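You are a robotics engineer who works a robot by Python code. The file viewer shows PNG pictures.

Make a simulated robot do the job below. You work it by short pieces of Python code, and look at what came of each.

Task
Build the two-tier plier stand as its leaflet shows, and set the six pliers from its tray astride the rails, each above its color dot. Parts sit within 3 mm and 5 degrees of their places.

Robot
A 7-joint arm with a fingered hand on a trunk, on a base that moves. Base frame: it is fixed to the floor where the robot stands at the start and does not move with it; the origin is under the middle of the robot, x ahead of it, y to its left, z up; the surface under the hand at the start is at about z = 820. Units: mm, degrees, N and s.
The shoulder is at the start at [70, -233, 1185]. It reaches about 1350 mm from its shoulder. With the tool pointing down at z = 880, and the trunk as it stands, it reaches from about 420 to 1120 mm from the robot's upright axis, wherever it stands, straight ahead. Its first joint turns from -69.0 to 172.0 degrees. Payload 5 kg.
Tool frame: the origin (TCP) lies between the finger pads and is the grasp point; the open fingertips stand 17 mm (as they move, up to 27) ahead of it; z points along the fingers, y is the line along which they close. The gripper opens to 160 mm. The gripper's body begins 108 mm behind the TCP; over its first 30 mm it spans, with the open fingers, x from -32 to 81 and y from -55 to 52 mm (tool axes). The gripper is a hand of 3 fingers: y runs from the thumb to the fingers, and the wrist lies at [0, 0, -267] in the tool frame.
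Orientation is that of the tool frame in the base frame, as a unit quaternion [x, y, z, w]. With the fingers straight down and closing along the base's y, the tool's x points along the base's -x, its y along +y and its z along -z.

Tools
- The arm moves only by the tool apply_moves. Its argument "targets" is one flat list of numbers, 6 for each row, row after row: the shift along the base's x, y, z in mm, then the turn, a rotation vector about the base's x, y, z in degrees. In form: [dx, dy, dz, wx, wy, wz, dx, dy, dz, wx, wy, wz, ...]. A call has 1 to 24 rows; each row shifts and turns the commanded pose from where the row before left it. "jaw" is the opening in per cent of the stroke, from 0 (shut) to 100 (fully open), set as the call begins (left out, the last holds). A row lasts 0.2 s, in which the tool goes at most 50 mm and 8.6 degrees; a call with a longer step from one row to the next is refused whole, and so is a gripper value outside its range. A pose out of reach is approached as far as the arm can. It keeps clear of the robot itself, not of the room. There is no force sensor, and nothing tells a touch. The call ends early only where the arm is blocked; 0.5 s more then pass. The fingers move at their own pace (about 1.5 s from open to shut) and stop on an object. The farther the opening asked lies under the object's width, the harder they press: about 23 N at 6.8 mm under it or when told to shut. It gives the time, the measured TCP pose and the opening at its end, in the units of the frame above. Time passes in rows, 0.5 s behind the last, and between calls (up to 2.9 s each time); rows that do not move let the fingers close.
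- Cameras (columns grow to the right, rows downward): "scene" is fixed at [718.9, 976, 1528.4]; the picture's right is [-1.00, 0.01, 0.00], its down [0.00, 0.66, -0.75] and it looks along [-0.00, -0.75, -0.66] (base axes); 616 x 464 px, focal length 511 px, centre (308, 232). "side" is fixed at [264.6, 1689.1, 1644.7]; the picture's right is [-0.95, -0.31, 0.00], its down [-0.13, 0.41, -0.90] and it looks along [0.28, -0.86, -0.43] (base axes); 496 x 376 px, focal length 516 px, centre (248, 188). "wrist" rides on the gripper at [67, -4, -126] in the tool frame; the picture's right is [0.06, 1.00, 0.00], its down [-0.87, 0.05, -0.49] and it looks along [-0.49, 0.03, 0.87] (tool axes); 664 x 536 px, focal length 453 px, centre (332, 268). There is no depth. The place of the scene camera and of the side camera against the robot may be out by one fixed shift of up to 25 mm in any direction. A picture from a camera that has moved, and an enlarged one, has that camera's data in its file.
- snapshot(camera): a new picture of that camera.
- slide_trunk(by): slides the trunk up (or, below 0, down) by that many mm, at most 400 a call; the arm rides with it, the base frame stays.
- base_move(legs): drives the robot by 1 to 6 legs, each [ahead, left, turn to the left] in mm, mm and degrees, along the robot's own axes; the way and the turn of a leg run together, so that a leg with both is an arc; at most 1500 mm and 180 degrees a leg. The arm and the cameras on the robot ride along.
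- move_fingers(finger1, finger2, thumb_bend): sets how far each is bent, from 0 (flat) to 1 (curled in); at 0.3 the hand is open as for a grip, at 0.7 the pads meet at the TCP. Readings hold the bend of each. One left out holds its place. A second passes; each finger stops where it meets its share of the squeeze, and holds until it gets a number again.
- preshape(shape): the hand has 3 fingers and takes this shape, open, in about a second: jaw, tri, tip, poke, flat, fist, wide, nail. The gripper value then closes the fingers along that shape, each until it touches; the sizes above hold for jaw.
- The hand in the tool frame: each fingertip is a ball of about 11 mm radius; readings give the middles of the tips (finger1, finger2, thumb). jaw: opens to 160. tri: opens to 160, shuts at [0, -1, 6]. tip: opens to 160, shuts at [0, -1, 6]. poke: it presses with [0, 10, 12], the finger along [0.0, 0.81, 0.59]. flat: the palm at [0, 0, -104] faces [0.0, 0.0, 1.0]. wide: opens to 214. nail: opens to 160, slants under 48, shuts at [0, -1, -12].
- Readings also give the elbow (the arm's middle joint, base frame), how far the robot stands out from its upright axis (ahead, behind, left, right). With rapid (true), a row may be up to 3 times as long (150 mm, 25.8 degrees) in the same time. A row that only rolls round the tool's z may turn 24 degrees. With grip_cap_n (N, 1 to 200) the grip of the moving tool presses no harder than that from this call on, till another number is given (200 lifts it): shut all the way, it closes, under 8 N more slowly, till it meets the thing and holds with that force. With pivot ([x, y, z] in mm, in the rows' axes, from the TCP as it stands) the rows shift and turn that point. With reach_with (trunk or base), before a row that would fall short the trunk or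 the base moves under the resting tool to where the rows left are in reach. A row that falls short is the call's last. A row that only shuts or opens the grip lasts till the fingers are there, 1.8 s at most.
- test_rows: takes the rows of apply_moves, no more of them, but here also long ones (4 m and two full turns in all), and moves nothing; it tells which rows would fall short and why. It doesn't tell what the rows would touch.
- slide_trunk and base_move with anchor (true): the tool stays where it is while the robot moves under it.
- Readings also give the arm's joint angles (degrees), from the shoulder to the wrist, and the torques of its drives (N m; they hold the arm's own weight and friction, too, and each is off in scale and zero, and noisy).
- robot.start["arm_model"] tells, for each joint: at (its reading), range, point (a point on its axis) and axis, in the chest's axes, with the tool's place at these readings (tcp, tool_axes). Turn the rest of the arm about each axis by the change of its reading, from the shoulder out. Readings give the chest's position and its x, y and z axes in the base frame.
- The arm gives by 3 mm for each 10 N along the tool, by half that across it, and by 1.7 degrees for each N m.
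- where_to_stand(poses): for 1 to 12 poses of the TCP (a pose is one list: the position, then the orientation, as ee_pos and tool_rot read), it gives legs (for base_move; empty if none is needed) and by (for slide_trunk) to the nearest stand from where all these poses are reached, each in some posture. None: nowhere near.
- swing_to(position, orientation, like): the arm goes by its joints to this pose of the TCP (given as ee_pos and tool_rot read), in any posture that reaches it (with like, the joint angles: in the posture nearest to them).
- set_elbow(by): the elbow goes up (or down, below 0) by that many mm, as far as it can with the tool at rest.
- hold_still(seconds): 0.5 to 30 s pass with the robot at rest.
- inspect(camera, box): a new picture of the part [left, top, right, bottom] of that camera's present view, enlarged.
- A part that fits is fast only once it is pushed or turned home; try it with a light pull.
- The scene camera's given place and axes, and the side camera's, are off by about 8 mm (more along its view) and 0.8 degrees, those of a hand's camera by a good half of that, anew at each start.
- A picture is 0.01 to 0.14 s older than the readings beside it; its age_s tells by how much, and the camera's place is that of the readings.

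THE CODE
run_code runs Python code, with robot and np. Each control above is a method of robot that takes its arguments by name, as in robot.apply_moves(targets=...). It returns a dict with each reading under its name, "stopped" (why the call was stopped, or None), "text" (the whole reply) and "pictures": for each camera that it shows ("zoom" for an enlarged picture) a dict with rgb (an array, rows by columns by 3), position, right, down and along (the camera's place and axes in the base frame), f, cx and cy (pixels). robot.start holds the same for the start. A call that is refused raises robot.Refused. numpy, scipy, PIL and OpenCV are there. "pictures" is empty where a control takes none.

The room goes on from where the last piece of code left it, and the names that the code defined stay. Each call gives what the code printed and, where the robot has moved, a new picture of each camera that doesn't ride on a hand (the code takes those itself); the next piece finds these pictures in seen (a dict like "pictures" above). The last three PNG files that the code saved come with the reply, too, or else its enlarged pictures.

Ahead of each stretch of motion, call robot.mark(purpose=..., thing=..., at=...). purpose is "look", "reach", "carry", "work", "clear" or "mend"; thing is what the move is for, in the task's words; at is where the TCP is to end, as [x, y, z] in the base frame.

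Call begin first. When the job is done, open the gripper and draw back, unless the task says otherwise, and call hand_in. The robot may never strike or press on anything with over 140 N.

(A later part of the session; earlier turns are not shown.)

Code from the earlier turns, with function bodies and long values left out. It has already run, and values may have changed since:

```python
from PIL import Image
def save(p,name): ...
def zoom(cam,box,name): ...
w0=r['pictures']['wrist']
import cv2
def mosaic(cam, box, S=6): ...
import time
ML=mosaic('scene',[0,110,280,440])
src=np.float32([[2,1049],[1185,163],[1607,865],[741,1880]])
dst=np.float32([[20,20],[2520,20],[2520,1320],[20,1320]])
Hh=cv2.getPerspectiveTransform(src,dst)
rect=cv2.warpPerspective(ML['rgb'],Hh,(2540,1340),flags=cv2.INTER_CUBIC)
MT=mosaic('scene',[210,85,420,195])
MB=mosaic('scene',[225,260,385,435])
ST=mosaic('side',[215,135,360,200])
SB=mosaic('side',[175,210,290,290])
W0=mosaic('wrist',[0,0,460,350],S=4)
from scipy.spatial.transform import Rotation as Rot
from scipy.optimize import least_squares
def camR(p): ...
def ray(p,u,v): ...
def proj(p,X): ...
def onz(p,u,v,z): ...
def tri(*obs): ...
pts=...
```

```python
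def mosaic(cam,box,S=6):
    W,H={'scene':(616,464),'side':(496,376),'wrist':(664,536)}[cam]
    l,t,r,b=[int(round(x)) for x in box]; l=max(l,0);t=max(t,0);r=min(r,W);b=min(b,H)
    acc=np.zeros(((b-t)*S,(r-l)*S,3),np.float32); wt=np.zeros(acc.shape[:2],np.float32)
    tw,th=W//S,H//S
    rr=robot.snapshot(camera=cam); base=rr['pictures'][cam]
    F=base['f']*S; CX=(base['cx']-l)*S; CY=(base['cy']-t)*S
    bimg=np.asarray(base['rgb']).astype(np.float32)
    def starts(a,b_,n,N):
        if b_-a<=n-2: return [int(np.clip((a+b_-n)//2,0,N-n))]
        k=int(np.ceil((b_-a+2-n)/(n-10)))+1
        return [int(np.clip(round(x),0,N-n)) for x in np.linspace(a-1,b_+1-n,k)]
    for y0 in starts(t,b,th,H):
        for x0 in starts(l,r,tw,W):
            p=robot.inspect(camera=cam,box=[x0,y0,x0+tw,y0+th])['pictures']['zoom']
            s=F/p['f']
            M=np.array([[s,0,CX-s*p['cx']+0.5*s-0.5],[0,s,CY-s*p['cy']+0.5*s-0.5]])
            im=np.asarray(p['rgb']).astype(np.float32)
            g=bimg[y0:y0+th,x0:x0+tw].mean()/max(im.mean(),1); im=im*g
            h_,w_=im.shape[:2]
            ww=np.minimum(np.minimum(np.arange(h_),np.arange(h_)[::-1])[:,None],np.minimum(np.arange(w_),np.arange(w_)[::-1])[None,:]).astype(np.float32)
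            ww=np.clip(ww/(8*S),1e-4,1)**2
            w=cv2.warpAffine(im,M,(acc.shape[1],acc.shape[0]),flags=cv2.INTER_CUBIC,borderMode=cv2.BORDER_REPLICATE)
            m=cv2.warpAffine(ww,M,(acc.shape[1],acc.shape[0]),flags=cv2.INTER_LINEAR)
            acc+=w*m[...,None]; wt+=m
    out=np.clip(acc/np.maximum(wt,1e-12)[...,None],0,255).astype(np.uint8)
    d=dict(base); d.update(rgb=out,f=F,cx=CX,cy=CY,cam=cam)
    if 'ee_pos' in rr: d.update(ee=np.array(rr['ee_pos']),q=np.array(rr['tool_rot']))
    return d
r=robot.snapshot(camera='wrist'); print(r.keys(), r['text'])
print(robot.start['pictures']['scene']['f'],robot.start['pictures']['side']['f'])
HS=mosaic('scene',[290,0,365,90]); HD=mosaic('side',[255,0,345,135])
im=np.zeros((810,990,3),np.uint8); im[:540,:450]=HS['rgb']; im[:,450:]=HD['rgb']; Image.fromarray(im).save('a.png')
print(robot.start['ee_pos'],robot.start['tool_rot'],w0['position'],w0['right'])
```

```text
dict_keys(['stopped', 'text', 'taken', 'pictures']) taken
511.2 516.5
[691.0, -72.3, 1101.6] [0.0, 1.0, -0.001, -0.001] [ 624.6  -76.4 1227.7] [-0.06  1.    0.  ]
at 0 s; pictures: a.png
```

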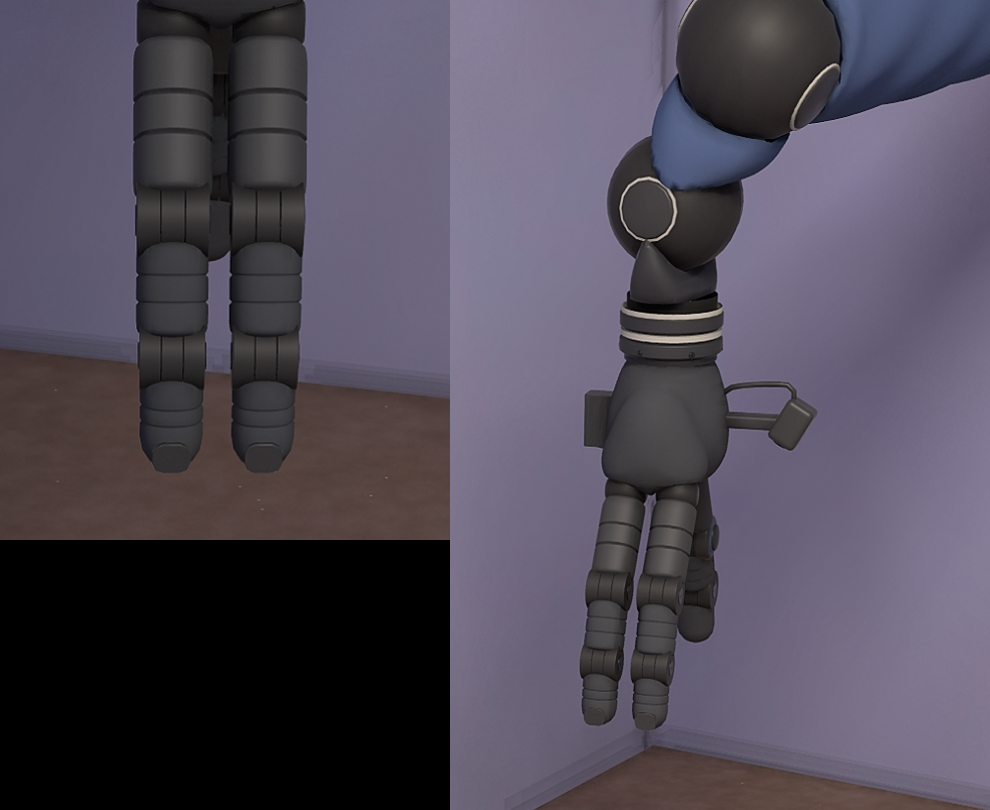

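```python
for v,c in [(MT,'scene'),(MB,'scene'),(ML,'scene'),(ST,'side'),(SB,'side'),(W0,'wrist')]: v['cam']=c
CAL={k:np.zeros(6) for k in ['scene','side','wrist']}
def cal(p,C=None):
    C=CAL if C is None else C
    c=C[p['cam']]; R=camR(p); R2=R@Rot.from_rotvec(np.radians(c[3:])).as_matrix()
    pos=np.array(p['position'])+R@c[:3]
    if 'dp' in p:
        R2=Rot.from_rotvec(np.radians(p['dp'][3:])).as_matrix()@R2; pos=pos+p['dp'][:3]
    return dict(p,position=pos,right=R2[:,0],down=R2[:,1],along=R2[:,2])
R0=Rot.from_quat(robot.start['tool_rot']).as_matrix(); P0=np.array(robot.start['ee_pos'])
tips=[P0+R0@np.array(t) for t in robot.start['fingertips']]
known=[(HS,tips[0],(263,440)),(HS,tips[1],(171,440)),(HD,tips[0],(200.5,711)),(HD,tips[1],(149.5,706)),(HD,tips[2],(246,624))]
obs={}
for k,(a,b,c) in pts.items(): obs[k]=[(MT,a),(W0,b),(ST,c)]
obs['trayc']=[(W0,(1575,1362)),(ST,(34,246))]
obs['pinkend']=[(MT,(750,235)),(W0,(421,184)),(ST,(554,159))]
obs['peg1']=[(MT,(698,386)),(W0,(1488,449)),(ST,(438,201))]
obs['peg2']=[(MT,(795,387)),(W0,(1514,227)),(ST,(497,210))]
obs['redp']=[(MT,(549,131)),(W0,(72,622)),(ST,(456,96))]
obs['r2a']=[(MT,(709,219)),(W0,(543,320)),(ST,(515,140))]
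obs['r2b']=[(MT,(167,213)),(W0,(668,1309)),(ST,(181,100))]
obs['bluep']=[(MT,(978,137)),(ST,(736,128))]
obs['tr2']=[(MT,(1092,71)),(ST,(829,103))]
obs['tr3']=[(MT,(181,62)),(ST,(238,34))]
obs['tr4']=[(MT,(1194,568)),(ST,(722,343))]
for k,a,c in [('red',(450,243),(365,117)),('or',(732,305),(503,163)),('blue',(381,419),(289,172)),('green',(678,488),(429,221)),('white',(303,615),(208,231)),('pink',(617,693),(350,283)),('c1',(707,957),(339,374)),('c1b',(700,1014),(338,425)),('c2',(905,175),(633,129)),('c3',(77,793),(64,268))]:
    obs[k]=[(MB,a),(SB,c)]
keys=list(obs)
X0=np.array([tri(*[(v,*uv) for v,uv in obs[k]])[0] for k in keys])
def res(x):
    C={'scene':x[:6],'side':x[6:12],'wrist':x[12:18]}; X=x[18:].reshape(-1,3); r=[]
    cv={id(v):cal(v,C) for v in [MT,MB,ST,SB,W0,HS,HD]}
    for k,Xi in zip(keys,X):
        for v,uv in obs[k]: r+=list((proj(cv[id(v)],Xi)-uv)/1.5)
    for v,Xi,uv in known: r+=list((proj(cv[id(v)],Xi)-uv)/2.5)
    r+=list(x[:3]/14)+list(x[3:6]/.6)+list(x[6:9]/14)+list(x[9:12]/.6)+list(x[12:15]/3)+list(x[15:18]/.35)
    D=dict(zip(keys,X))
    for grp in [['A1','A2','A3','A4','D1','D4'],['red','or','blue','green','white','pink','c1','c2','c3'],['R1','R2','r2a','r2b'],['tr2','tr3','tr4','trayc']]:
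        z=np.array([D[g][2] for g in grp]); r+=list((z-z.mean())/.3)
    r.append((D['c1b'][2]-820)/5)
    return np.array(r)
s=least_squares(res,np.r_[np.zeros(18),X0.ravel()],loss='soft_l1')
print(s.x[:18].reshape(3,6),s.cost)
CAL={'scene':s.x[:6],'side':s.x[6:12],'wrist':s.x[12:18]}
for k,Xi in zip(keys,s.x[18:].reshape(-1,3)): print(k,Xi,[np.round(proj(cal(v),Xi)-uv,1) for v,uv in obs[k]])
for v,Xi,uv in known: print(proj(cal(v),Xi)-uv)
```

```text
[[ 2.36 10.45 -1.87  0.16 -0.83 -0.34]
 [-6.75  7.05  4.24  0.06 -0.45  0.16]
 [-0.48 -0.15 -5.42 -0.22 -0.04  0.2 ]] 17.861617913668276
A1 [ 737.21 -173.34  846.53] [array([ 0.1, -0.1]), array([ 0. , -0.2]), array([-1. , -0.4])]
A2 [ 766.81 -174.37  846.53] [array([ 0.3, -0.3]), array([ 0. , -0.2]), array([-1.4,  0.1])]
A3 [739.96  -6.31 846.54] [array([-1.4, -0.3]), array([ 0.1, -0.7]), array([-0.1, -0.1])]
A4 [769.62  -6.58 846.56] [array([-0.8,  0.1]), array([ 0. , -0.3]), array([ 0.3, -0.1])]
D1 [ 908.27 -138.83  846.52] [array([ 2., -0.]), array([-0.1,  0.6]), array([-1.1,  0.5])]
D4 [910.05  -9.57 846.56] [array([0.1, 0.5]), array([-0.1, -0.2]), array([-0.3, -0.8])]
R1 [ 677.97 -193.55  854.02] [array([-0.4,  0.7]), array([-0.2,  0.1]), array([1. , 2.3])]
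R2 [ 917.62 -198.06  853.86] [array([-0.7, -0.1]), array([ 0.2, -0. ]), array([ 1.8, -0.9])]
trayc [932.43  10.14 839.51] [array([-0.,  1.]), array([5.2, 2. ])]
pinkend [ 656.99 -255.79  829.16] [array([ 0.9, -0.8]), array([-0. ,  0.2]), array([-0.8,  1.6])]
peg1 [685.71 -42.62 881.91] [array([0.3, 0.2]), array([-0. ,  0.3]), array([ 0.6, -0.1])]
peg2 [648.02 -41.89 881.67] [array([0.3, 0.8]), array([-0.1,  0.2]), array([ 0.5, -1.2])]
redp [ 749.86 -348.14  832.37] [array([0.5, 0.4]), array([-0.1, -0.2]), array([-2.2, -0.6])]
r2a [ 677.45 -225.61  853.86] [array([-0.8, -0.6]), array([ 0.2, -0.2]), array([ 0.5, -0.5])]
r2b [ 916.8 -230.2  853.9] [array([-0.5,  0.3]), array([ 0.1, -0.1]), array([ 0.6, -0.9])]
bluep [ 546.55 -344.8   831.47] [array([ 0.3, -0.8]), array([-0.6,  1.3])]
tr2 [ 488.12 -395.21  839.54] [array([-0.7,  0.6]), array([ 1.2, -0.4])]
tr3 [ 930.86 -406.26  839.52] [array([-0. , -0.1]), array([0. , 0.2])]
tr4 [496.33  19.04 839.49] [array([ 0.3, -0. ]), array([-0.5, -0.3])]
red [738.93 395.65 850.54] [array([-0.1,  0.3]), array([ 0.3, -0.7])]
or [658.65 418.36 850.53] [array([0.2, 0.2]), array([-0.2, -0.7])]
blue [756.48 459.02 850.55] [array([-0.1,  0.1]), array([ 0.2, -0.1])]
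green [676.23 481.64 850.55] [array([-0.1,  0.1]), array([ 0.2, -0.1])]
white [774.19 522.07 850.54] [array([0. , 0.1]), array([-0. , -0.2])]
pink [693.87 544.77 850.57] [array([-0.2,  0. ]), array([0.4, 0.2])]
c1 [674.15 615.78 850.55] [array([ 0.2, -0.1]), array([-0.4,  0.2])]
c1b [674.83 615.44 823.07] [array([-0.3,  0.1]), array([ 0.6, -0.1])]
c2 [605.29 368.42 850.59] [array([ 0. , -0.4]), array([-0.2,  1.3])]
c3 [826.61 573.58 850.56] [array([ 0.4, -0.3]), array([-1.2,  0.5])]
[ 0.66 -1.01]
[ 0.49 -0.11]
[-1.02  0.67]
[-0.92  1.5 ]
[ 0.23 -1.48]
at 0 s; pictures: none, as the robot has not moved
```

```python
mb=cal(MB); mt=cal(MT); w=cal(W0); st=cal(ST)
S={'BR':[(441,134),(539,154),(527,189),(427,168)],'FR':[(713,192),(815,211),(805,248),(701,227)],'BL':[(213,688),(327,716),(309,766),(193,736)],'FL':[(531,769),(650,796),(636,849),(515,819)]}
Cs={}
for k,c in S.items():
    P=np.array([onz(mb,*uv,850.55) for uv in c]); Cs[k]=P.mean(0); print(k,P.mean(0),np.linalg.norm(P-np.roll(P,-1,0),axis=1))
print(np.linalg.norm(Cs['BR']-Cs['BL']),np.linalg.norm(Cs['BR']-Cs['FR']),np.degrees(np.arctan2(*(Cs['BL']-Cs['BR'])[1::-1])))
print('post slot',[onz(w,*uv,846.55) for uv in [(847,680),(940,687),(940,718),(849,712)]])
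def ony(p,u,v,y): 
    o,d=ray(p,u,v); return o+d*(y-o[1])/d[1]
def onx(p,u,v,y): 
    o,d=ray(p,u,v); return o+d*(y-o[0])/d[0]
print('post thick',ony(mt,559,542,-6.3),ony(mt,483,541,-6.6))
print('hole',onx(w,896,624,737.4),onx(w,876,623,737.4),onx(w,916,625,737.4))
print('rail',[onz(w,*uv,854) for uv in [(710,333),(740,334),(743,727),(771,728),(749,781),(765,999),(772,1049),(793,1317)]])
print('rail side',[ony(mt,*uv,-195) for uv in [(662,279),(652,279),(673,279),(645,299),(683,299),(645,318),(494,256),(494,273),(524,273),(203,273),(190,294),(224,294),(162,312)]])
for nm,a,b in [('d1',(685,289),(973,427)),('d1',(712,289),(973,361)),('d2',(640,354),(1294,542)),('d2',(729,354),(1303,350))]: print(nm,tri((mt,*a),(w,*b)))
print('d',[onz(w,*uv,868) for uv in [(973,427),(973,361),(1162,375),(1159,440),(1294,542),(1303,350),(1242,349),(1235,539)]])
# leaflet
ml=cal(ML)
print('leaf',onz(ml,731,1935,822),onz(ml,1632,864,822),onz(ml,182,1611,822))
sd=cal(dict(robot.start['pictures']['side'],cam='side'))
print(tri((ml,1150,56),(sd,201,129)))
```

```text
BR [729.67 363.51 850.55] [30.38 14.41 30.71 14.28]
FR [649.47 386.11 850.55] [30.27 14.72 30.63 14.22]
BL [783.01 554.78 850.55] [30.24 14.61 30.49 14.33]
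FL [702.8  577.07 850.55] [30.01 14.8  30.26 14.26]
198.57008208934758 83.32537867555233 74.41757048992027
post slot [array([ 748.51, -173.72,  846.55]), array([ 748.91, -153.56,  846.55]), array([ 755.95, -153.89,  846.55]), array([ 755.74, -173.8 ,  846.55])]
post thick [739.94  -6.3  833.7 ] [769.66  -6.6  833.93]
hole [ 737.4  -163.75  840.16] [ 737.4  -168.07  840.27] [ 737.4  -159.43  840.05]
rail [array([ 677.95, -193.51,  854.  ]), array([ 677.79, -187.69,  854.  ]), array([ 757.87, -195.08,  854.  ]), array([ 757.74, -189.05,  854.  ]), array([ 770.21, -195.  ,  854.  ]), array([ 824.31, -196.57,  854.  ]), array([ 837.71, -196.17,  854.  ]), array([ 917.53, -198.08,  854.  ])]
rail side [array([ 697.96, -195.  ,  841.27]), array([ 702.31, -195.  ,  841.27]), array([ 693.17, -195.  ,  841.27]), array([ 705.29, -195.  ,  831.36]), array([ 688.66, -195.  ,  831.36]), array([ 705.22, -195.  ,  821.85]), array([ 770.86, -195.  ,  852.57]), array([ 771.07, -195.  ,  844.24]), array([ 758.02, -195.  ,  844.24]), array([ 897.85, -195.  ,  844.25]), array([ 904.46, -195.  ,  833.85]), array([ 889.55, -195.  ,  833.85]), array([ 917.6 , -195.  ,  824.85])]
d1 (array([ 689.54, -140.49,  868.11]), [0.4, 0.4])
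d1 (array([ 677.94, -140.09,  868.23]), [0.0, 0.0])
d2 (array([707.41, -77.97, 874.58]), [0.8, 0.8])
d2 (array([672.05, -78.  , 874.71]), [0.6, 0.6])
d [array([ 689.93, -140.58,  868.  ]), array([ 677.94, -140.13,  868.  ]), array([ 678.35, -104.42,  868.  ]), array([ 690.24, -104.84,  868.  ]), array([708.12, -77.86, 868.  ]), array([672.34, -77.94, 868.  ]), array([672.84, -89.43, 868.  ]), array([708.21, -89.56, 868.  ])]
leaf [991.19 622.04 822.  ] [797.93 249.03 822.  ] [1160.59  533.96  822.  ]
(array([ 926.28,  195.95, 1089.96]), [0.7, 0.7])
at 0 s; pictures: none, as the robot has not moved
```

```python
def crop(p,box,s=3):
    l,t,r,b=[int(x) for x in box]
    im=cv2.resize(p['rgb'][t:b,l:r],None,fx=s,fy=s,interpolation=cv2.INTER_CUBIC)
    return dict(p,rgb=im,f=p['f']*s,cx=(p['cx']-l)*s,cy=(p['cy']-t)*s)
def hcat(ims,name):
    H=max(i.shape[0] for i in ims); o=np.zeros((H,sum(i.shape[1] for i in ims),3),np.uint8); x=0
    for i in ims: o[:i.shape[0],x:x+i.shape[1]]=i; x+=i.shape[1]
    Image.fromarray(o).save(name)
def gam(im,g=0.7): return (255*(im/255.)**g).astype(np.uint8)
MT=mosaic('scene',[210,85,420,195]); MB=mosaic('scene',[225,260,385,435]); ST=mosaic('side',[215,135,360,200]); SB=mosaic('side',[175,210,290,290]); W0=mosaic('wrist',[0,0,460,350],S=4)
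hcat([gam(crop(MB,[500,750,670,870],4)['rgb']),gam(crop(MT,[460,470,600,570],4)['rgb'])],'a.png')
hcat([gam(crop(W0,[820,580,1000,790],4)['rgb']),gam(crop(W0,[1500,640,1650,840],4)['rgb'])],'b.png')
```

```text
at 0 s; pictures: a.png, b.png
```

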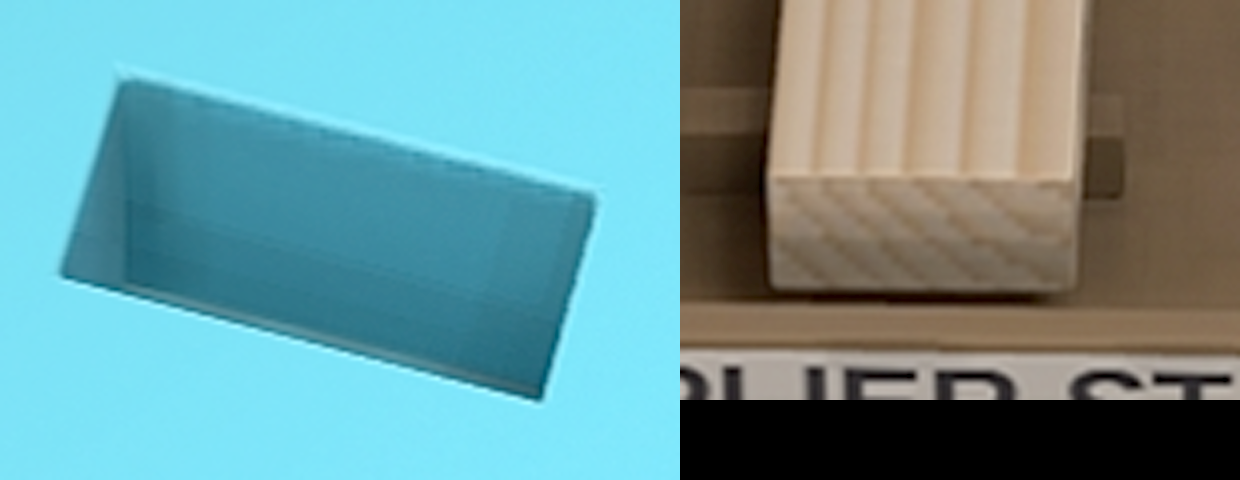

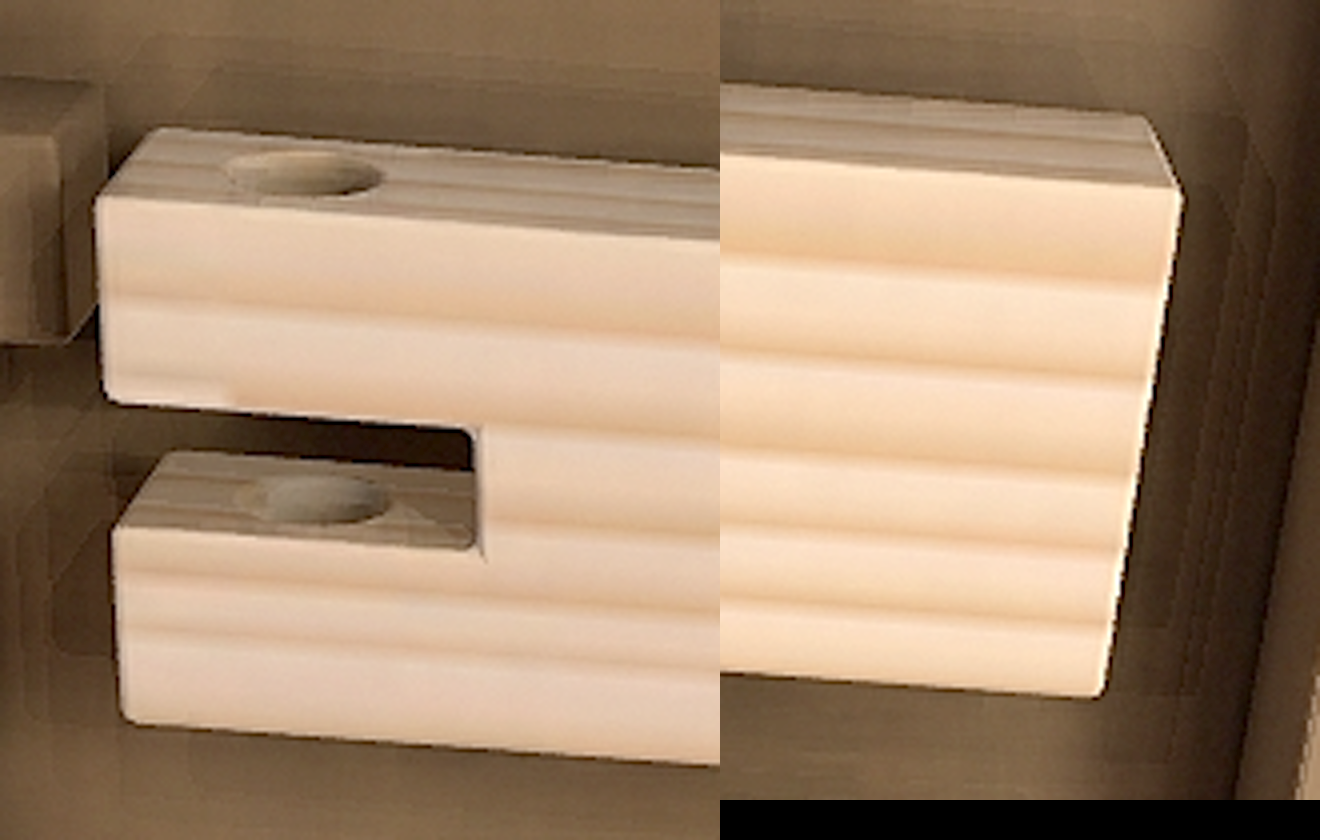

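```python
lib=r'''
import numpy as np, cv2
from scipy.spatial.transform import Rotation as Rot
from scipy.optimize import least_squares
from scipy.ndimage import map_coordinates, gaussian_filter1d
from PIL import Image
def T_(R,p):
    T=np.eye(4);T[:3,:3]=R;T[:3,3]=p;return T
def rv(v): return Rot.from_rotvec(np.radians(np.asarray(v,float))).as_matrix()
def Rz(a): return rv([0,0,a])
def Rx(a): return rv([a,0,0])
def Ry(a): return rv([0,a,0])
def rvec(R): return np.degrees(Rot.from_matrix(R).as_rotvec())
def inv(T): return np.linalg.inv(T)
def tp(T,X): return np.asarray(X,float)@T[:3,:3].T+T[:3,3]
def dT(x): return T_(rv(x[3:6]),x[:3])
# shapes: edges (p0,p1,n1,n2,convex,tag)
def extrude(prof,h):
    # prof: CCW polygon in (x,z); extruded along y by +-h
    E=[];n=len(prof);P=np.array(prof,float)
    def nrm(i):
        d=P[(i+1)%n]-P[i]; d=d/np.linalg.norm(d); return np.array([d[1],0,-d[0]])
    for i in range(n):
        a,b=P[i],P[(i+1)%n]
        for s in(-1,1): E.append(([a[0],s*h,a[1]],[b[0],s*h,b[1]],nrm(i),[0,s,0],1))
        d0=P[i]-P[i-1];d1=b-a; cv=d0[0]*d1[1]-d0[1]*d1[0]>0
        E.append(([a[0],-h,a[1]],[a[0],h,a[1]],nrm(i-1),nrm(i),1 if cv else -1))
    return E
def circle(c,ax,r,hole=True,n=16,bev=0):
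    ax=np.array(ax,float);u=np.cross(ax,[0.3,0.5,0.8]);u/=np.linalg.norm(u);v=np.cross(ax,u);E=[]
    for i in range(n):
        t=2*np.pi*i/n; rad=np.cos(t)*u+np.sin(t)*v; tg=np.cross(ax,rad); m=np.array(c)+r*rad; l=r*np.pi/n
        E.append((m-tg*l,m+tg*l,ax,-rad if hole else rad,2))
    return E
def post_shape(D,L):
    w,t,s,d,e,r=D['pw']/2,D['pt']/2,D['ps']/2,D['pd'],D['pe'],D['hr']
    E=extrude([(-w,0),(w,0),(w,L),(s,L),(s,L-d),(-s,L-d),(-s,L),(-w,L)],t)
    for sg in(-1,1): E+=circle([sg*w,0,L-e],[sg,0,0],r)
    B=[([-w,-t,0],[w,t,L-d]),([-w,-t,L-d-1],[-s,t,L]),([s,-t,L-d-1],[w,t,L])]
    return E,B
def rail_shape(D):
    l,t,h,p,nw,nd,q,mw,md=D['rl']/2,D['rt']/2,D['rh'],D['pitch']/2,D['rnw']/2,D['rnd'],D['rq'],D['rmw']/2,D['rmd']
    prof=[(-l,0),(-p-nw,0),(-p-nw,nd),(-p+nw,nd),(-p+nw,0),(p-nw,0),(p-nw,nd),(p+nw,nd),(p+nw,0),(l,0),(l,h),(q+mw,h),(q+mw,h-md),(q-mw,h-md),(q-mw,h),(-q+mw,h),(-q+mw,h-md),(-q-mw,h-md),(-q-mw,h),(-l,h)]
    E=extrude(prof,t)
    for sx in(-1,1):
        for sy in(-1,1): E+=circle([sx*p,sy*t,D['rhz']],[0,sy,0],D['hr'])
    B=[([-l,-t,nd],[l,t,h-md])]+[([a,-t,0],[b,t,nd+1]) for a,b in[(-l,-p-nw),(-p+nw,p-nw),(p+nw,l)]]+[([a,-t,h-md-1],[b,t,h]) for a,b in[(-l,-q-mw),(-q+mw,q-mw),(q+mw,l)]]
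    return E,B
def div_shape(D):
    w,t,h,s,d=D['dw']/2,D['dt']/2,D['dh'],D['ds']/2,D['dd']
    E=extrude([(-w,0),(-s,0),(-s,d),(s,d),(s,0),(w,0),(w,h),(-w,h)],t)
    return E,[([-w,-t,d],[w,t,h]),([-w,-t,0],[-s,t,d+1]),([s,-t,0],[w,t,d+1])]
def base_shape(D):
    # x: to the back, y: along the rails (left), z=0 top, origin amid the sockets
    x0,x1,y,h=-D['bf'],D['bb'],D['bl']/2,D['bh'];E=[]
    Z=[0,0,1]
    E+=[([x0,-y,0],[x0,y,0],Z,[-1,0,0],1),([x0,y,0],[x1,y,0],Z,[0,1,0],1),([x0,-y,0],[x1,-y,0],Z,[0,-1,0],1)]
    E+=[([x0,-y,-h],[x0,y,-h],[0,0,-1],[-1,0,0],1),([x0,y,-h],[x1,y,-h],[0,0,-1],[0,1,0],1),([x0,-y,-h],[x1,-y,-h],[0,0,-1],[0,-1,0],1)]
    E+=[([x0,y,-h],[x0,y,0],[0,1,0],[-1,0,0],1),([x0,-y,-h],[x0,-y,0],[0,-1,0],[-1,0,0],1)]
    for sx in(-1,1):
        for sy in(-1,1):
            cx,cy,a,b=sx*D['row']/2,sy*D['pitch']/2,D['sw']/2,D['st']/2
            for s in(-1,1):
                E+=[([cx+s*a,cy-b,0],[cx+s*a,cy+b,0],Z,[-s,0,0],1),([cx-a,cy+s*b,0],[cx+a,cy+s*b,0],Z,[0,-s,0],1)]
        for k in(-1,0,1): E+=circle([sx*D['row']/2,k*D['dot'],0.2],Z,D['dotr'],hole=False)
    return E,[([x0,-y,-h],[x1,y,-1.0]),([x1,-y,-h],[x1+6,y,8])]
def shape(kind,D):
    if kind=='tall': return post_shape(D,D['L1'])
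    if kind=='short': return post_shape(D,D['L2'])
    if kind=='rail': return rail_shape(D)
    if kind=='div': return div_shape(D)
    if kind=='base': return base_shape(D)
_sc={}
def shape_arr(kind,D):
    key=(kind,tuple(D.values()))
    if key not in _sc:
        if len(_sc)>400: _sc.clear()
        E,B=shape(kind,D)
        _sc[key]=([np.array([e[i] for e in E],float) for i in range(5)],np.array(B,float))
    return _sc[key]
def edge_pts(kind,D,idx,t,o):
    # o: camera position in the object's frame -> apparent edge point, tangent, class
    (p0,p1,n1,n2,cv),B=shape_arr(kind,D)
    p0,p1,n1,n2,cv=p0[idx],p1[idx],n1[idx],n2[idx],cv[idx]
    X=p0+(p1-p0)*t[:,None]; tg=(p1-p0); tg=tg/np.linalg.norm(tg,axis=1)[:,None]
    v=o-X; v/=np.linalg.norm(v,axis=1)[:,None]
    a=(n1*v).sum(1); b=(n2*v).sum(1)
    m=np.cross(tg,v); m/=np.linalg.norm(m,axis=1)[:,None]+1e-9; m*=np.sign((m*(n1+n2)).sum(1))[:,None]
    crease=(a>0)&(b>0); sil=(a>0)^(b>0)
    m[crease]=((n1+n2)/np.sqrt(2))[crease]
    rb=np.where(cv==1,D['bev'],0.0)[:,None]
    Xa=X-rb*(n1+n2)+rb*m
    vis=np.where(cv==1,crease|sil,np.where(cv==2,a>0.1,False))
    vis&=~((cv==1)&crease&(np.minimum(a,b)<0.06))
    return Xa,tg,vis,crease&(cv==1),X,m
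def occluded(X,o,objs,D):
    occ=np.zeros(len(X),bool)
    for ob in objs:
        B=ob['boxes'] if 'boxes' in ob else shape_arr(ob['kind'],D)[1]
        Ti=inv(ob['T']); Xl=tp(Ti,X); ol=tp(Ti,o); d=ol-Xl; d[np.abs(d)<1e-9]=1e-9
        for lo,hi in B:
            t1=(np.array(lo)+0.02-Xl)/d;t2=(np.array(hi)-0.02-Xl)/d
            tn=np.minimum(t1,t2).max(1);tf=np.maximum(t1,t2).min(1)
            occ|=(tf>np.maximum(tn,0))&(tn<1)
    return occ
'''
open('lib1.py','w').write(lib); exec(lib)
D=dict(pw=30.,pt=14.,ps=6.8,pd=20.,pe=10.,hr=4.3,L1=168.,L2=130.,rl=240.,rt=6.,rh=30.,pitch=200.,rnw=14.8,rnd=10.,rq=33.3,rmw=12.8,rmd=8.,rhz=20.,dw=36.,dt=12.,dh=44.,ds=6.8,dd=22.,bf=76.,bb=83.,bl=258.,bh=28.,row=84.,sw=30.7,st=14.7,dot=66.,dotr=9.,bev=0.6)
def measure(view,ob,objs,rng=2.0,step=2.0,C=None,mask=None,minG=2.0):
    p=cal(view,C); o=np.array(p['position']); T=ob['T']; ol=tp(inv(T),o)
    (p0,p1,n1,n2,cv),B=shape_arr(ob['kind'],D)
    idx=[];ts=[]
    for i,l in enumerate(np.linalg.norm(p1-p0,axis=1)):
        if cv[i]==2: idx+=[i];ts+=[.5]
        elif cv[i]==1:
            n=max(2,int(min(l/step,8+l/(3*step)))); idx+=[i]*n; ts+=list(np.linspace(1.4/l,1-1.4/l,n))
    idx=np.array(idx);ts=np.array(ts)
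    Xa,tg,vis,cr,X,m=edge_pts(ob['kind'],D,idx,ts,ol)
    Xw=tp(T,Xa); ok=vis&~occluded(tp(T,X+0.1*m*(cv[idx]==1)[:,None]),o,objs,D)
    if 'keep' in ob: ok&=ob['keep'](X)
    dep=(Xw-o)@camR(p)[:,2]; ok&=dep>30
    uv=proj(p,Xw); t2=proj(p,Xw+0.5*tg@T[:3,:3].T)-uv; tl=np.linalg.norm(t2,axis=1); sc=p['f']/np.maximum(dep,1); ok&=tl>0.5*sc*0.2
    t2/=tl[:,None]+1e-9; nn=np.stack([-t2[:,1],t2[:,0]],1)
    H,W=view['rgb'].shape[:2]; mg=rng*sc+6
    ok&=(uv[:,0]>mg)&(uv[:,0]<W-mg)&(uv[:,1]>mg)&(uv[:,1]<H-mg)
    k=np.where(ok)[0]
    if len(k)==0: return None
    if 'fimg' not in view: view['fimg']=view['rgb'].astype(np.float32)
    im=view['fimg']; Rp=int(np.ceil((rng*sc[k]).max()))+4; s=np.arange(-Rp,Rp+.01,.5)
    al=np.linspace(-1,1,5)[None,None,:]*(np.minimum(0.6*sc[k],tl[k]*2*0.6))[:,None,None]
    U=uv[k,0,None,None]+nn[k,0,None,None]*s[None,:,None]+t2[k,0,None,None]*al-.5
    V=uv[k,1,None,None]+nn[k,1,None,None]*s[None,:,None]+t2[k,1,None,None]*al-.5
    prof=np.stack([map_coordinates(im[...,c],[V,U],order=1,mode='nearest').mean(2) for c in range(3)],-1)
    g=gaussian_filter1d(prof,2.0,axis=1,order=1)*2; G=np.linalg.norm(g,axis=2)
    Gw=G*np.exp(-0.5*(s[None]/(rng*sc[k])[:,None]/0.9)**2)*(np.abs(s[None])<=(rng*sc[k])[:,None]+1)
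    pk=np.zeros_like(G,bool); pk[:,1:-1]=(G[:,1:-1]>=G[:,:-2])&(G[:,1:-1]>G[:,2:])
    j=np.clip((Gw*pk).argmax(1),1,len(s)-2); ar=np.arange(len(k))
    a,b,c=G[ar,j-1],G[ar,j],G[ar,j+1]; off=s[j]+.5*np.clip(.5*(a-c)/(a-2*b+c-1e-9),-1,1)
    good=pk[ar,j]&(b>minG)
    q=uv[k]+nn[k]*off[:,None]
    if mask is None: mask=view.get('mask')
    if mask is not None: good&=~mask[np.clip(q[:,1].astype(int),0,H-1),np.clip(q[:,0].astype(int),0,W-1)]
    k2=k[good]
    if len(k2)==0: return None
    sig=np.hypot(0.35/sc[k2],0.06)*np.where(cr[k2],2.0,1.0)*np.where(cv[idx[k2]]==2,1.5,1)*np.clip(8/b[good],1,2.5)
    return dict(view=view,ob=ob,idx=idx[k2],t=ts[k2],q=q[good],n=nn[k2],sc=sc[k2],sig=sig)
def mres(m,T,p,Dd):
    ol=tp(inv(T),p['position']); Xa=edge_pts(m['ob']['kind'],Dd,m['idx'],m['t'],ol)[0]
    return ((proj(p,tp(T,Xa))-m['q'])*m['n']).sum(1)/m['sc']
def overlay(view,obs_,objs,ms=(),s=1,box=None,g=0.8,C=None):
    v=view if box is None and s==1 else crop(view,box or [0,0,view['rgb'].shape[1],view['rgb'].shape[0]],s)
    p=cal(v,C); im=gam(v['rgb'],g).copy(); o=np.array(p['position'])
    for ob in obs_:
        (p0,p1,n1,n2,cv),B=shape_arr(ob['kind'],D); idx=[];ts=[]
        for i,l in enumerate(np.linalg.norm(p1-p0,axis=1)):
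            n=max(1,int(l/1.0)); idx+=[i]*n; ts+=list((np.arange(n)+.5)/n)
        idx=np.array(idx);ts=np.array(ts)
        Xa,tg,vis,cr,X,m=edge_pts(ob['kind'],D,idx,ts,tp(inv(ob['T']),o))
        ok=vis&~occluded(tp(ob['T'],X+.1*m*(cv[idx]==1)[:,None]),o,objs,D)&((tp(ob['T'],Xa)-o)@camR(p)[:,2]>20)
        for u,vv in proj(p,tp(ob['T'],Xa[ok])):
            if 0<=u<im.shape[1] and 0<=vv<im.shape[0]: cv2.circle(im,(int(u),int(vv)),1 if s>1 else 0,(255,0,0),-1)
    return im
def postT(foot,yaw): return T_(Rz(yaw)@Rx(90),foot)   # lying, top toward -y
O={}
O['A']=dict(kind='tall',T=postT([754.8,-6.4,839.7],-1.0))
for nm,kind,uv in [('B','short',((1583,884),(1565,996))),('C','tall',((1554,1058),(1537,1161))),('Dp','short',((1529,1219),(1515,1310)))]:
    c=np.mean([onz(cal(W0),*u,846.55) for u in uv],0); O[nm]=dict(kind=kind,T=postT([c[0],c[1],839.7],-1.0)); print(nm,c)
O['R1']=dict(kind='rail',T=T_(Rz(-1.07),[797.7,-192.9,824.2]))
O['R2']=dict(kind='rail',T=T_(Rz(-1.07),[797.2,-224.9,824.2]))
O['d1']=dict(kind='div',T=T_(Rz(89),[684.1,-122.5,824.2]))
O['d2']=dict(kind='div',T=T_(Rz(-1),[690.3,-83.7,824.2]))
for nm,uvs in [('d3',((866,291),(897,335))),('d4',((1035,281),(1070,325)))]:
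    c=np.mean([onz(cal(MT),*u,868.2) for u in uvs],0); O[nm]=dict(kind='div',T=T_(Rz(89),[c[0],c[1],824.2])); print(nm,c)
c=np.mean(list(Cs.values()),0); O['base']=dict(kind='base',T=T_(Rz(-15.6),c))
O['holder']=dict(kind=None,boxes=[([-70,-10,0],[70,10,36])]+[([x-7,-7,42],[x+7,7,58]) for x in(-56.5,-19,19,56.5)],T=T_(Rz(-1),[629.2,-41.5,824]))
objs=list(O.values()); parts=[o for o in objs if o['kind']]
Image.fromarray(overlay(MT,parts,objs)).save('a.png'); Image.fromarray(overlay(MB,parts,objs)).save('b.png')
```

```text
B [801.85  -7.55 846.55]
C [848.42  -8.77 846.55]
Dp [895.55  -9.33 846.55]
d3 [ 608.77 -121.06  868.2 ]
d4 [ 537.71 -129.04  868.2 ]
at 0 s; pictures: a.png, b.png
```

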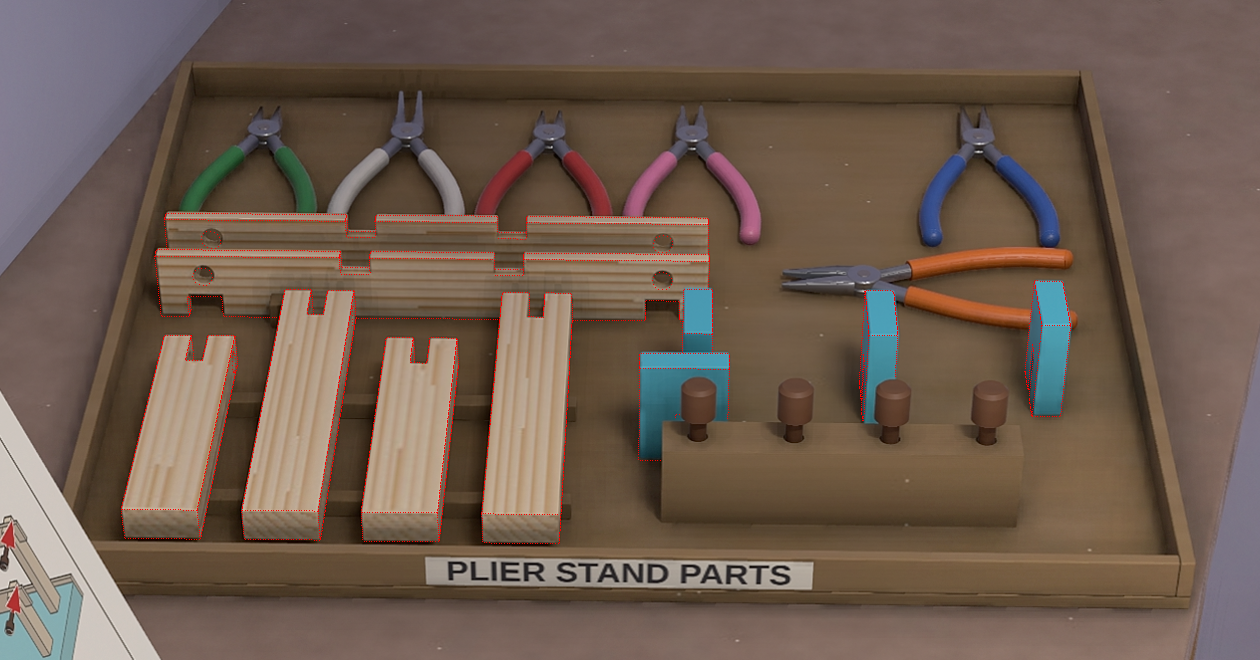

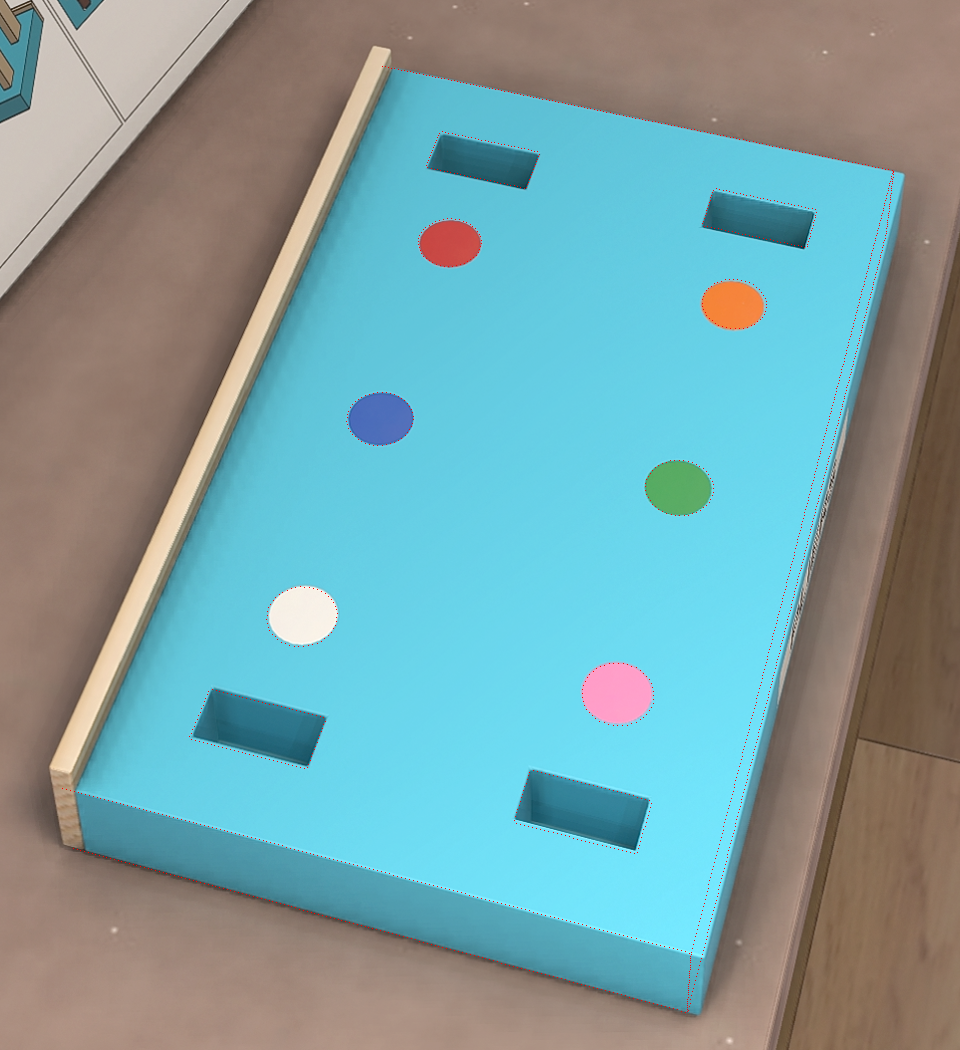

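```python
lib2=r'''
def gn(x0,groups,iters=4,eps=1e-3):
    # groups: (fun(x)->r, dep indices, robust)
    x=np.array(x0,float)
    for it in range(iters):
        H=np.zeros((len(x),len(x)));g=np.zeros(len(x))
        for f,dep,rob in groups:
            r=f(x); J=np.zeros((len(r),len(dep)))
            for j,i in enumerate(dep):
                x[i]+=eps; J[:,j]=(f(x)-r)/eps; x[i]-=eps
            w=1/(1+(r/rob)**2) if rob else np.ones(len(r))
            H[np.ix_(dep,dep)]+=J.T@(J*w[:,None]); g[dep]+=J.T@(r*w)
        x-=np.linalg.solve(H+1e-9*np.eye(len(x)),g)
    return x,np.linalg.inv(H+1e-9*np.eye(len(x)))
def moved(T,x): return T_(rv(x[3:6])@T[:3,:3],T[:3,3]+x[:3])
PDEP={'tall':['pw','pt','ps','pd','pe','hr','L1','bev'],'short':['pw','pt','ps','pd','pe','hr','L2','bev'],'rail':['rl','rt','rh','pitch','rnw','rnd','rq','rmw','rmd','rhz','hr','bev'],'div':['dw','dt','dh','ds','dd','bev'],'base':['bf','bl','bh','row','pitch','sw','st','dot','dotr','bev']}
'''
open('lib2.py','w').write(lib2); exec(lib2)
D['bf']=80.;D['bb']=80.
D0=dict(D)
def snapO(): return {k:dict(v,T=v['T'].copy()) for k,v in O.items()}
O0=O
# a set = (views, dict of objects as they stood then)
SETS=[([MT,MB,ST,SB,W0],list(O.keys()))]
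def globalfit(SETS,rng,iters=3,robs=2.0,verbose=True):
    global CAL
    dk=[k for k in D if k not in('bb',)]
    ms=[]
    for views,names in SETS:
        objs=[O[n] for n in names]
        for v in views:
            for n in names:
                if O[n]['kind']:
                    m=measure(v,O[n],objs,rng=rng)
                    if m is not None and len(m['idx'])>5: m['name']=n; ms.append(m)
    on=sorted(set(m['name'] for m in ms)); wv=[]
    for m in ms:
        if m['view']['cam']=='wrist' and not any(m['view'] is a for a in wv): wv.append(m['view'])
    ci={'scene':0,'side':6,'wrist':12}; di={k:18+i for i,k in enumerate(dk)}; n0=18+len(dk)
    oi={n:n0+6*i for i,n in enumerate(on)}; n1=n0+6*len(on); vi={id(v):n1+6*i for i,v in enumerate(wv)}; n2=n1+6*len(wv)
    x0=np.zeros(n2+2); x0[n2]=820; x0[n2+1]=824
    for c,i in ci.items(): x0[i:i+6]=CAL[c]
    for k,i in di.items(): x0[i]=D[k]
    for v in wv: x0[vi[id(v)]:vi[id(v)]+6]=v.get('dp',np.zeros(6))
    G=[]
    def mk(m):
        v=m['view'];c=v['cam'];n=m['name'];kd=m['ob']['kind'];T=m['ob']['T']
        dep=list(range(ci[c],ci[c]+6))+[di[k] for k in PDEP[kd]]+list(range(oi[n],oi[n]+6))
        if c=='wrist': dep+=list(range(vi[id(v)],vi[id(v)]+6))
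        vv={k:v[k] for k in('position','right','down','along','f','cx','cy','cam')}
        wgt=np.sqrt(max(1,len(m['idx'])/40))
        def f(x):
            Dd=dict(D); Dd.update({k:x[di[k]] for k in PDEP[kd]})
            if c=='wrist': vv['dp']=x[vi[id(v)]:vi[id(v)]+6]
            return mres(m,moved(T,x[oi[n]:oi[n]+6]),cal(vv,{c:x[ci[c]:ci[c]+6]}),Dd)/m['sig']/wgt
        m['f']=f;m['w']=wgt
        return (f,dep,robs/wgt)
    G=[mk(m) for m in ms]
    sg=np.array([14]*3+[.6]*3+[14]*3+[.6]*3+[3]*3+[.35]*3)
    G.append((lambda x:x[:18]/sg,list(range(18)),0))
    G.append((lambda x:np.array([(x[di[k]]-D0[k])/DSIG.get(k,2.0) for k in dk]),list(di.values()),0))
    for v in wv:
        i=vi[id(v)]; G.append(((lambda x,i=i:x[i:i+6]/np.array([.25]*3+[.06]*3)),list(range(i,i+6)),0))
    def kn(x):
        C={c:x[i:i+6] for c,i in ci.items()}
        return np.concatenate([(proj(cal(v,C),Xi)-uv)/2.5 for v,Xi,uv in known])
    G.append((kn,list(range(12)),3))
    for n in on:
        def pr(x,n=n):
            T=moved(O[n]['T'],x[oi[n]:oi[n]+6]); kd=O[n]['kind']; r=list(x[oi[n]:oi[n]+6]/20)
            if O[n].get('free'): return np.array(r)
            up=T[:3,1] if kd in('tall','short') else T[:3,2]
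            if kd=='rail': r+=[np.degrees(up[0])/.02,np.degrees(up[1])/.5]
            else: r+=list(np.degrees(up[:2])/.02)
            if kd=='base': r.append((T[2,3]-x[di['bh']]-x[n2])/.1)
            elif kd in('rail','div'): r.append((T[2,3]-x[n2+1])/.05)
            else: r.append((T[2,3]-x[oi['A']+2]-O['A']['T'][2,3])/.05)
            return np.array(r)
        G.append((pr,sorted(set(list(range(oi[n],oi[n]+6))+[n2,n2+1,di['bh'],oi['A']+2])),0))
    G.append((lambda x:np.array([(x[n2]-820)/3,(x[n2+1]-x[n2]-4)/1.0]),[n2,n2+1],0))
    x,Cv=gn(x0,G,iters); sd=np.sqrt(np.diag(Cv))
    rr={c:np.concatenate([m['f'](x)*m['sig']*m['w'] for m in ms if m['view']['cam']==c]) for c in ci}
    for c,i in ci.items(): CAL[c]=x[i:i+6].copy()
    for k,i in di.items(): D[k]=float(x[i])
    for n in on: O[n]['T']=moved(O[n]['T'],x[oi[n]:oi[n]+6])
    for v in wv: v['dp']=x[vi[id(v)]:vi[id(v)]+6].copy()
    if verbose:
        print({c:(len(r),round(float(np.median(np.abs(r))),3)) for c,r in rr.items()},'table,tray',x[n2:],sd[n2:])
        print(x[:18].reshape(3,6),'\n',sd[:18].reshape(3,6)); print({k:(round(D[k],2),round(float(sd[di[k]]),2)) for k in dk})
        for n in on: print(n,O[n]['T'][:3,3],sd[oi[n]:oi[n]+3],round(np.degrees(np.arctan2(O[n]['T'][1,0],O[n]['T'][0,0])),2))
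        print([v['dp'] for v in wv])
DSIG={'bev':.3}
t=time.time()
globalfit(SETS,2.0,robs=5,verbose=False); globalfit(SETS,1.2,robs=3,verbose=False); globalfit(SETS,.8); print(time.time()-t)
```

```text
{'scene': (1953, 0.062), 'side': (2043, 0.089), 'wrist': (1474, 0.047)} table,tray [821.2  824.89] [1.24 1.22]
[[ 0.05  9.44 -4.18  0.06 -0.69 -0.41]
 [-6.96  5.65 -2.63 -0.01 -0.44  0.11]
 [-0.58 -1.72 -4.91 -0.31  0.09  0.2 ]] 
 [[3.55 1.39 3.82 0.03 0.15 0.14]
 [6.27 1.19 6.14 0.02 0.18 0.09]
 [1.99 0.73 0.98 0.07 0.13 0.18]]
{'pw': (29.75, 0.1), 'pt': (13.45, 0.08), 'ps': (6.99, 0.06), 'pd': (20.01, 0.09), 'pe': (9.62, 0.1), 'hr': (4.56, 0.06), 'L1': (167.35, 0.54), 'L2': (129.46, 0.42), 'rl': (239.02, 0.77), 'rt': (5.92, 0.05), 'rh': (29.01, 0.12), 'pitch': (199.46, 0.64), 'rnw': (15.17, 0.15), 'rnd': (9.81, 0.12), 'rq': (33.25, 0.12), 'rmw': (13.12, 0.11), 'rmd': (7.78, 0.08), 'rhz': (19.59, 0.15), 'dw': (35.71, 0.12), 'dt': (11.85, 0.05), 'dh': (43.23, 0.16), 'ds': (7.24, 0.28), 'dd': (18.74, 0.29), 'bf': (79.72, 0.26), 'bl': (259.15, 0.83), 'bh': (27.24, 0.15), 'row': (83.73, 0.29), 'sw': (30.5, 0.17), 'st': (14.5, 0.13), 'dot': (65.8, 0.24), 'dotr': (8.94, 0.07), 'bev': (0.31, 0.07)}
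A [754.58  -5.6  839.44] [0.55 1.95 1.19] -1.07
B [801.42  -6.5  839.45] [0.63 1.98 1.19] -1.07
C [848.28  -7.4  839.45] [0.73 2.01 1.19] -1.06
Dp [895.16  -8.3  839.45] [0.84 2.06 1.19] -1.05
R1 [ 796.96 -191.99  824.85] [0.94 2.07 1.22] -1.09
R2 [ 796.37 -223.95  824.91] [1.02 2.1  1.22] -1.08
base [716.42 470.06 848.44] [1.74 2.47 1.18] -15.68
d1 [ 683.55 -121.81  824.89] [0.67 1.98 1.22] 88.93
d2 [689.69 -83.06 824.91] [0.59 1.96 1.22] -0.34
d3 [ 607.78 -120.29  824.89] [0.71 2.02 1.22] 88.99
d4 [ 536.74 -128.48  824.89] [0.83 2.08 1.22] 89.46
[array([-0.03, -0.01,  0.02,  0.01, -0.01, -0.  ])]
6.331459999084473
at 0 s; pictures: none, as the robot has not moved
```

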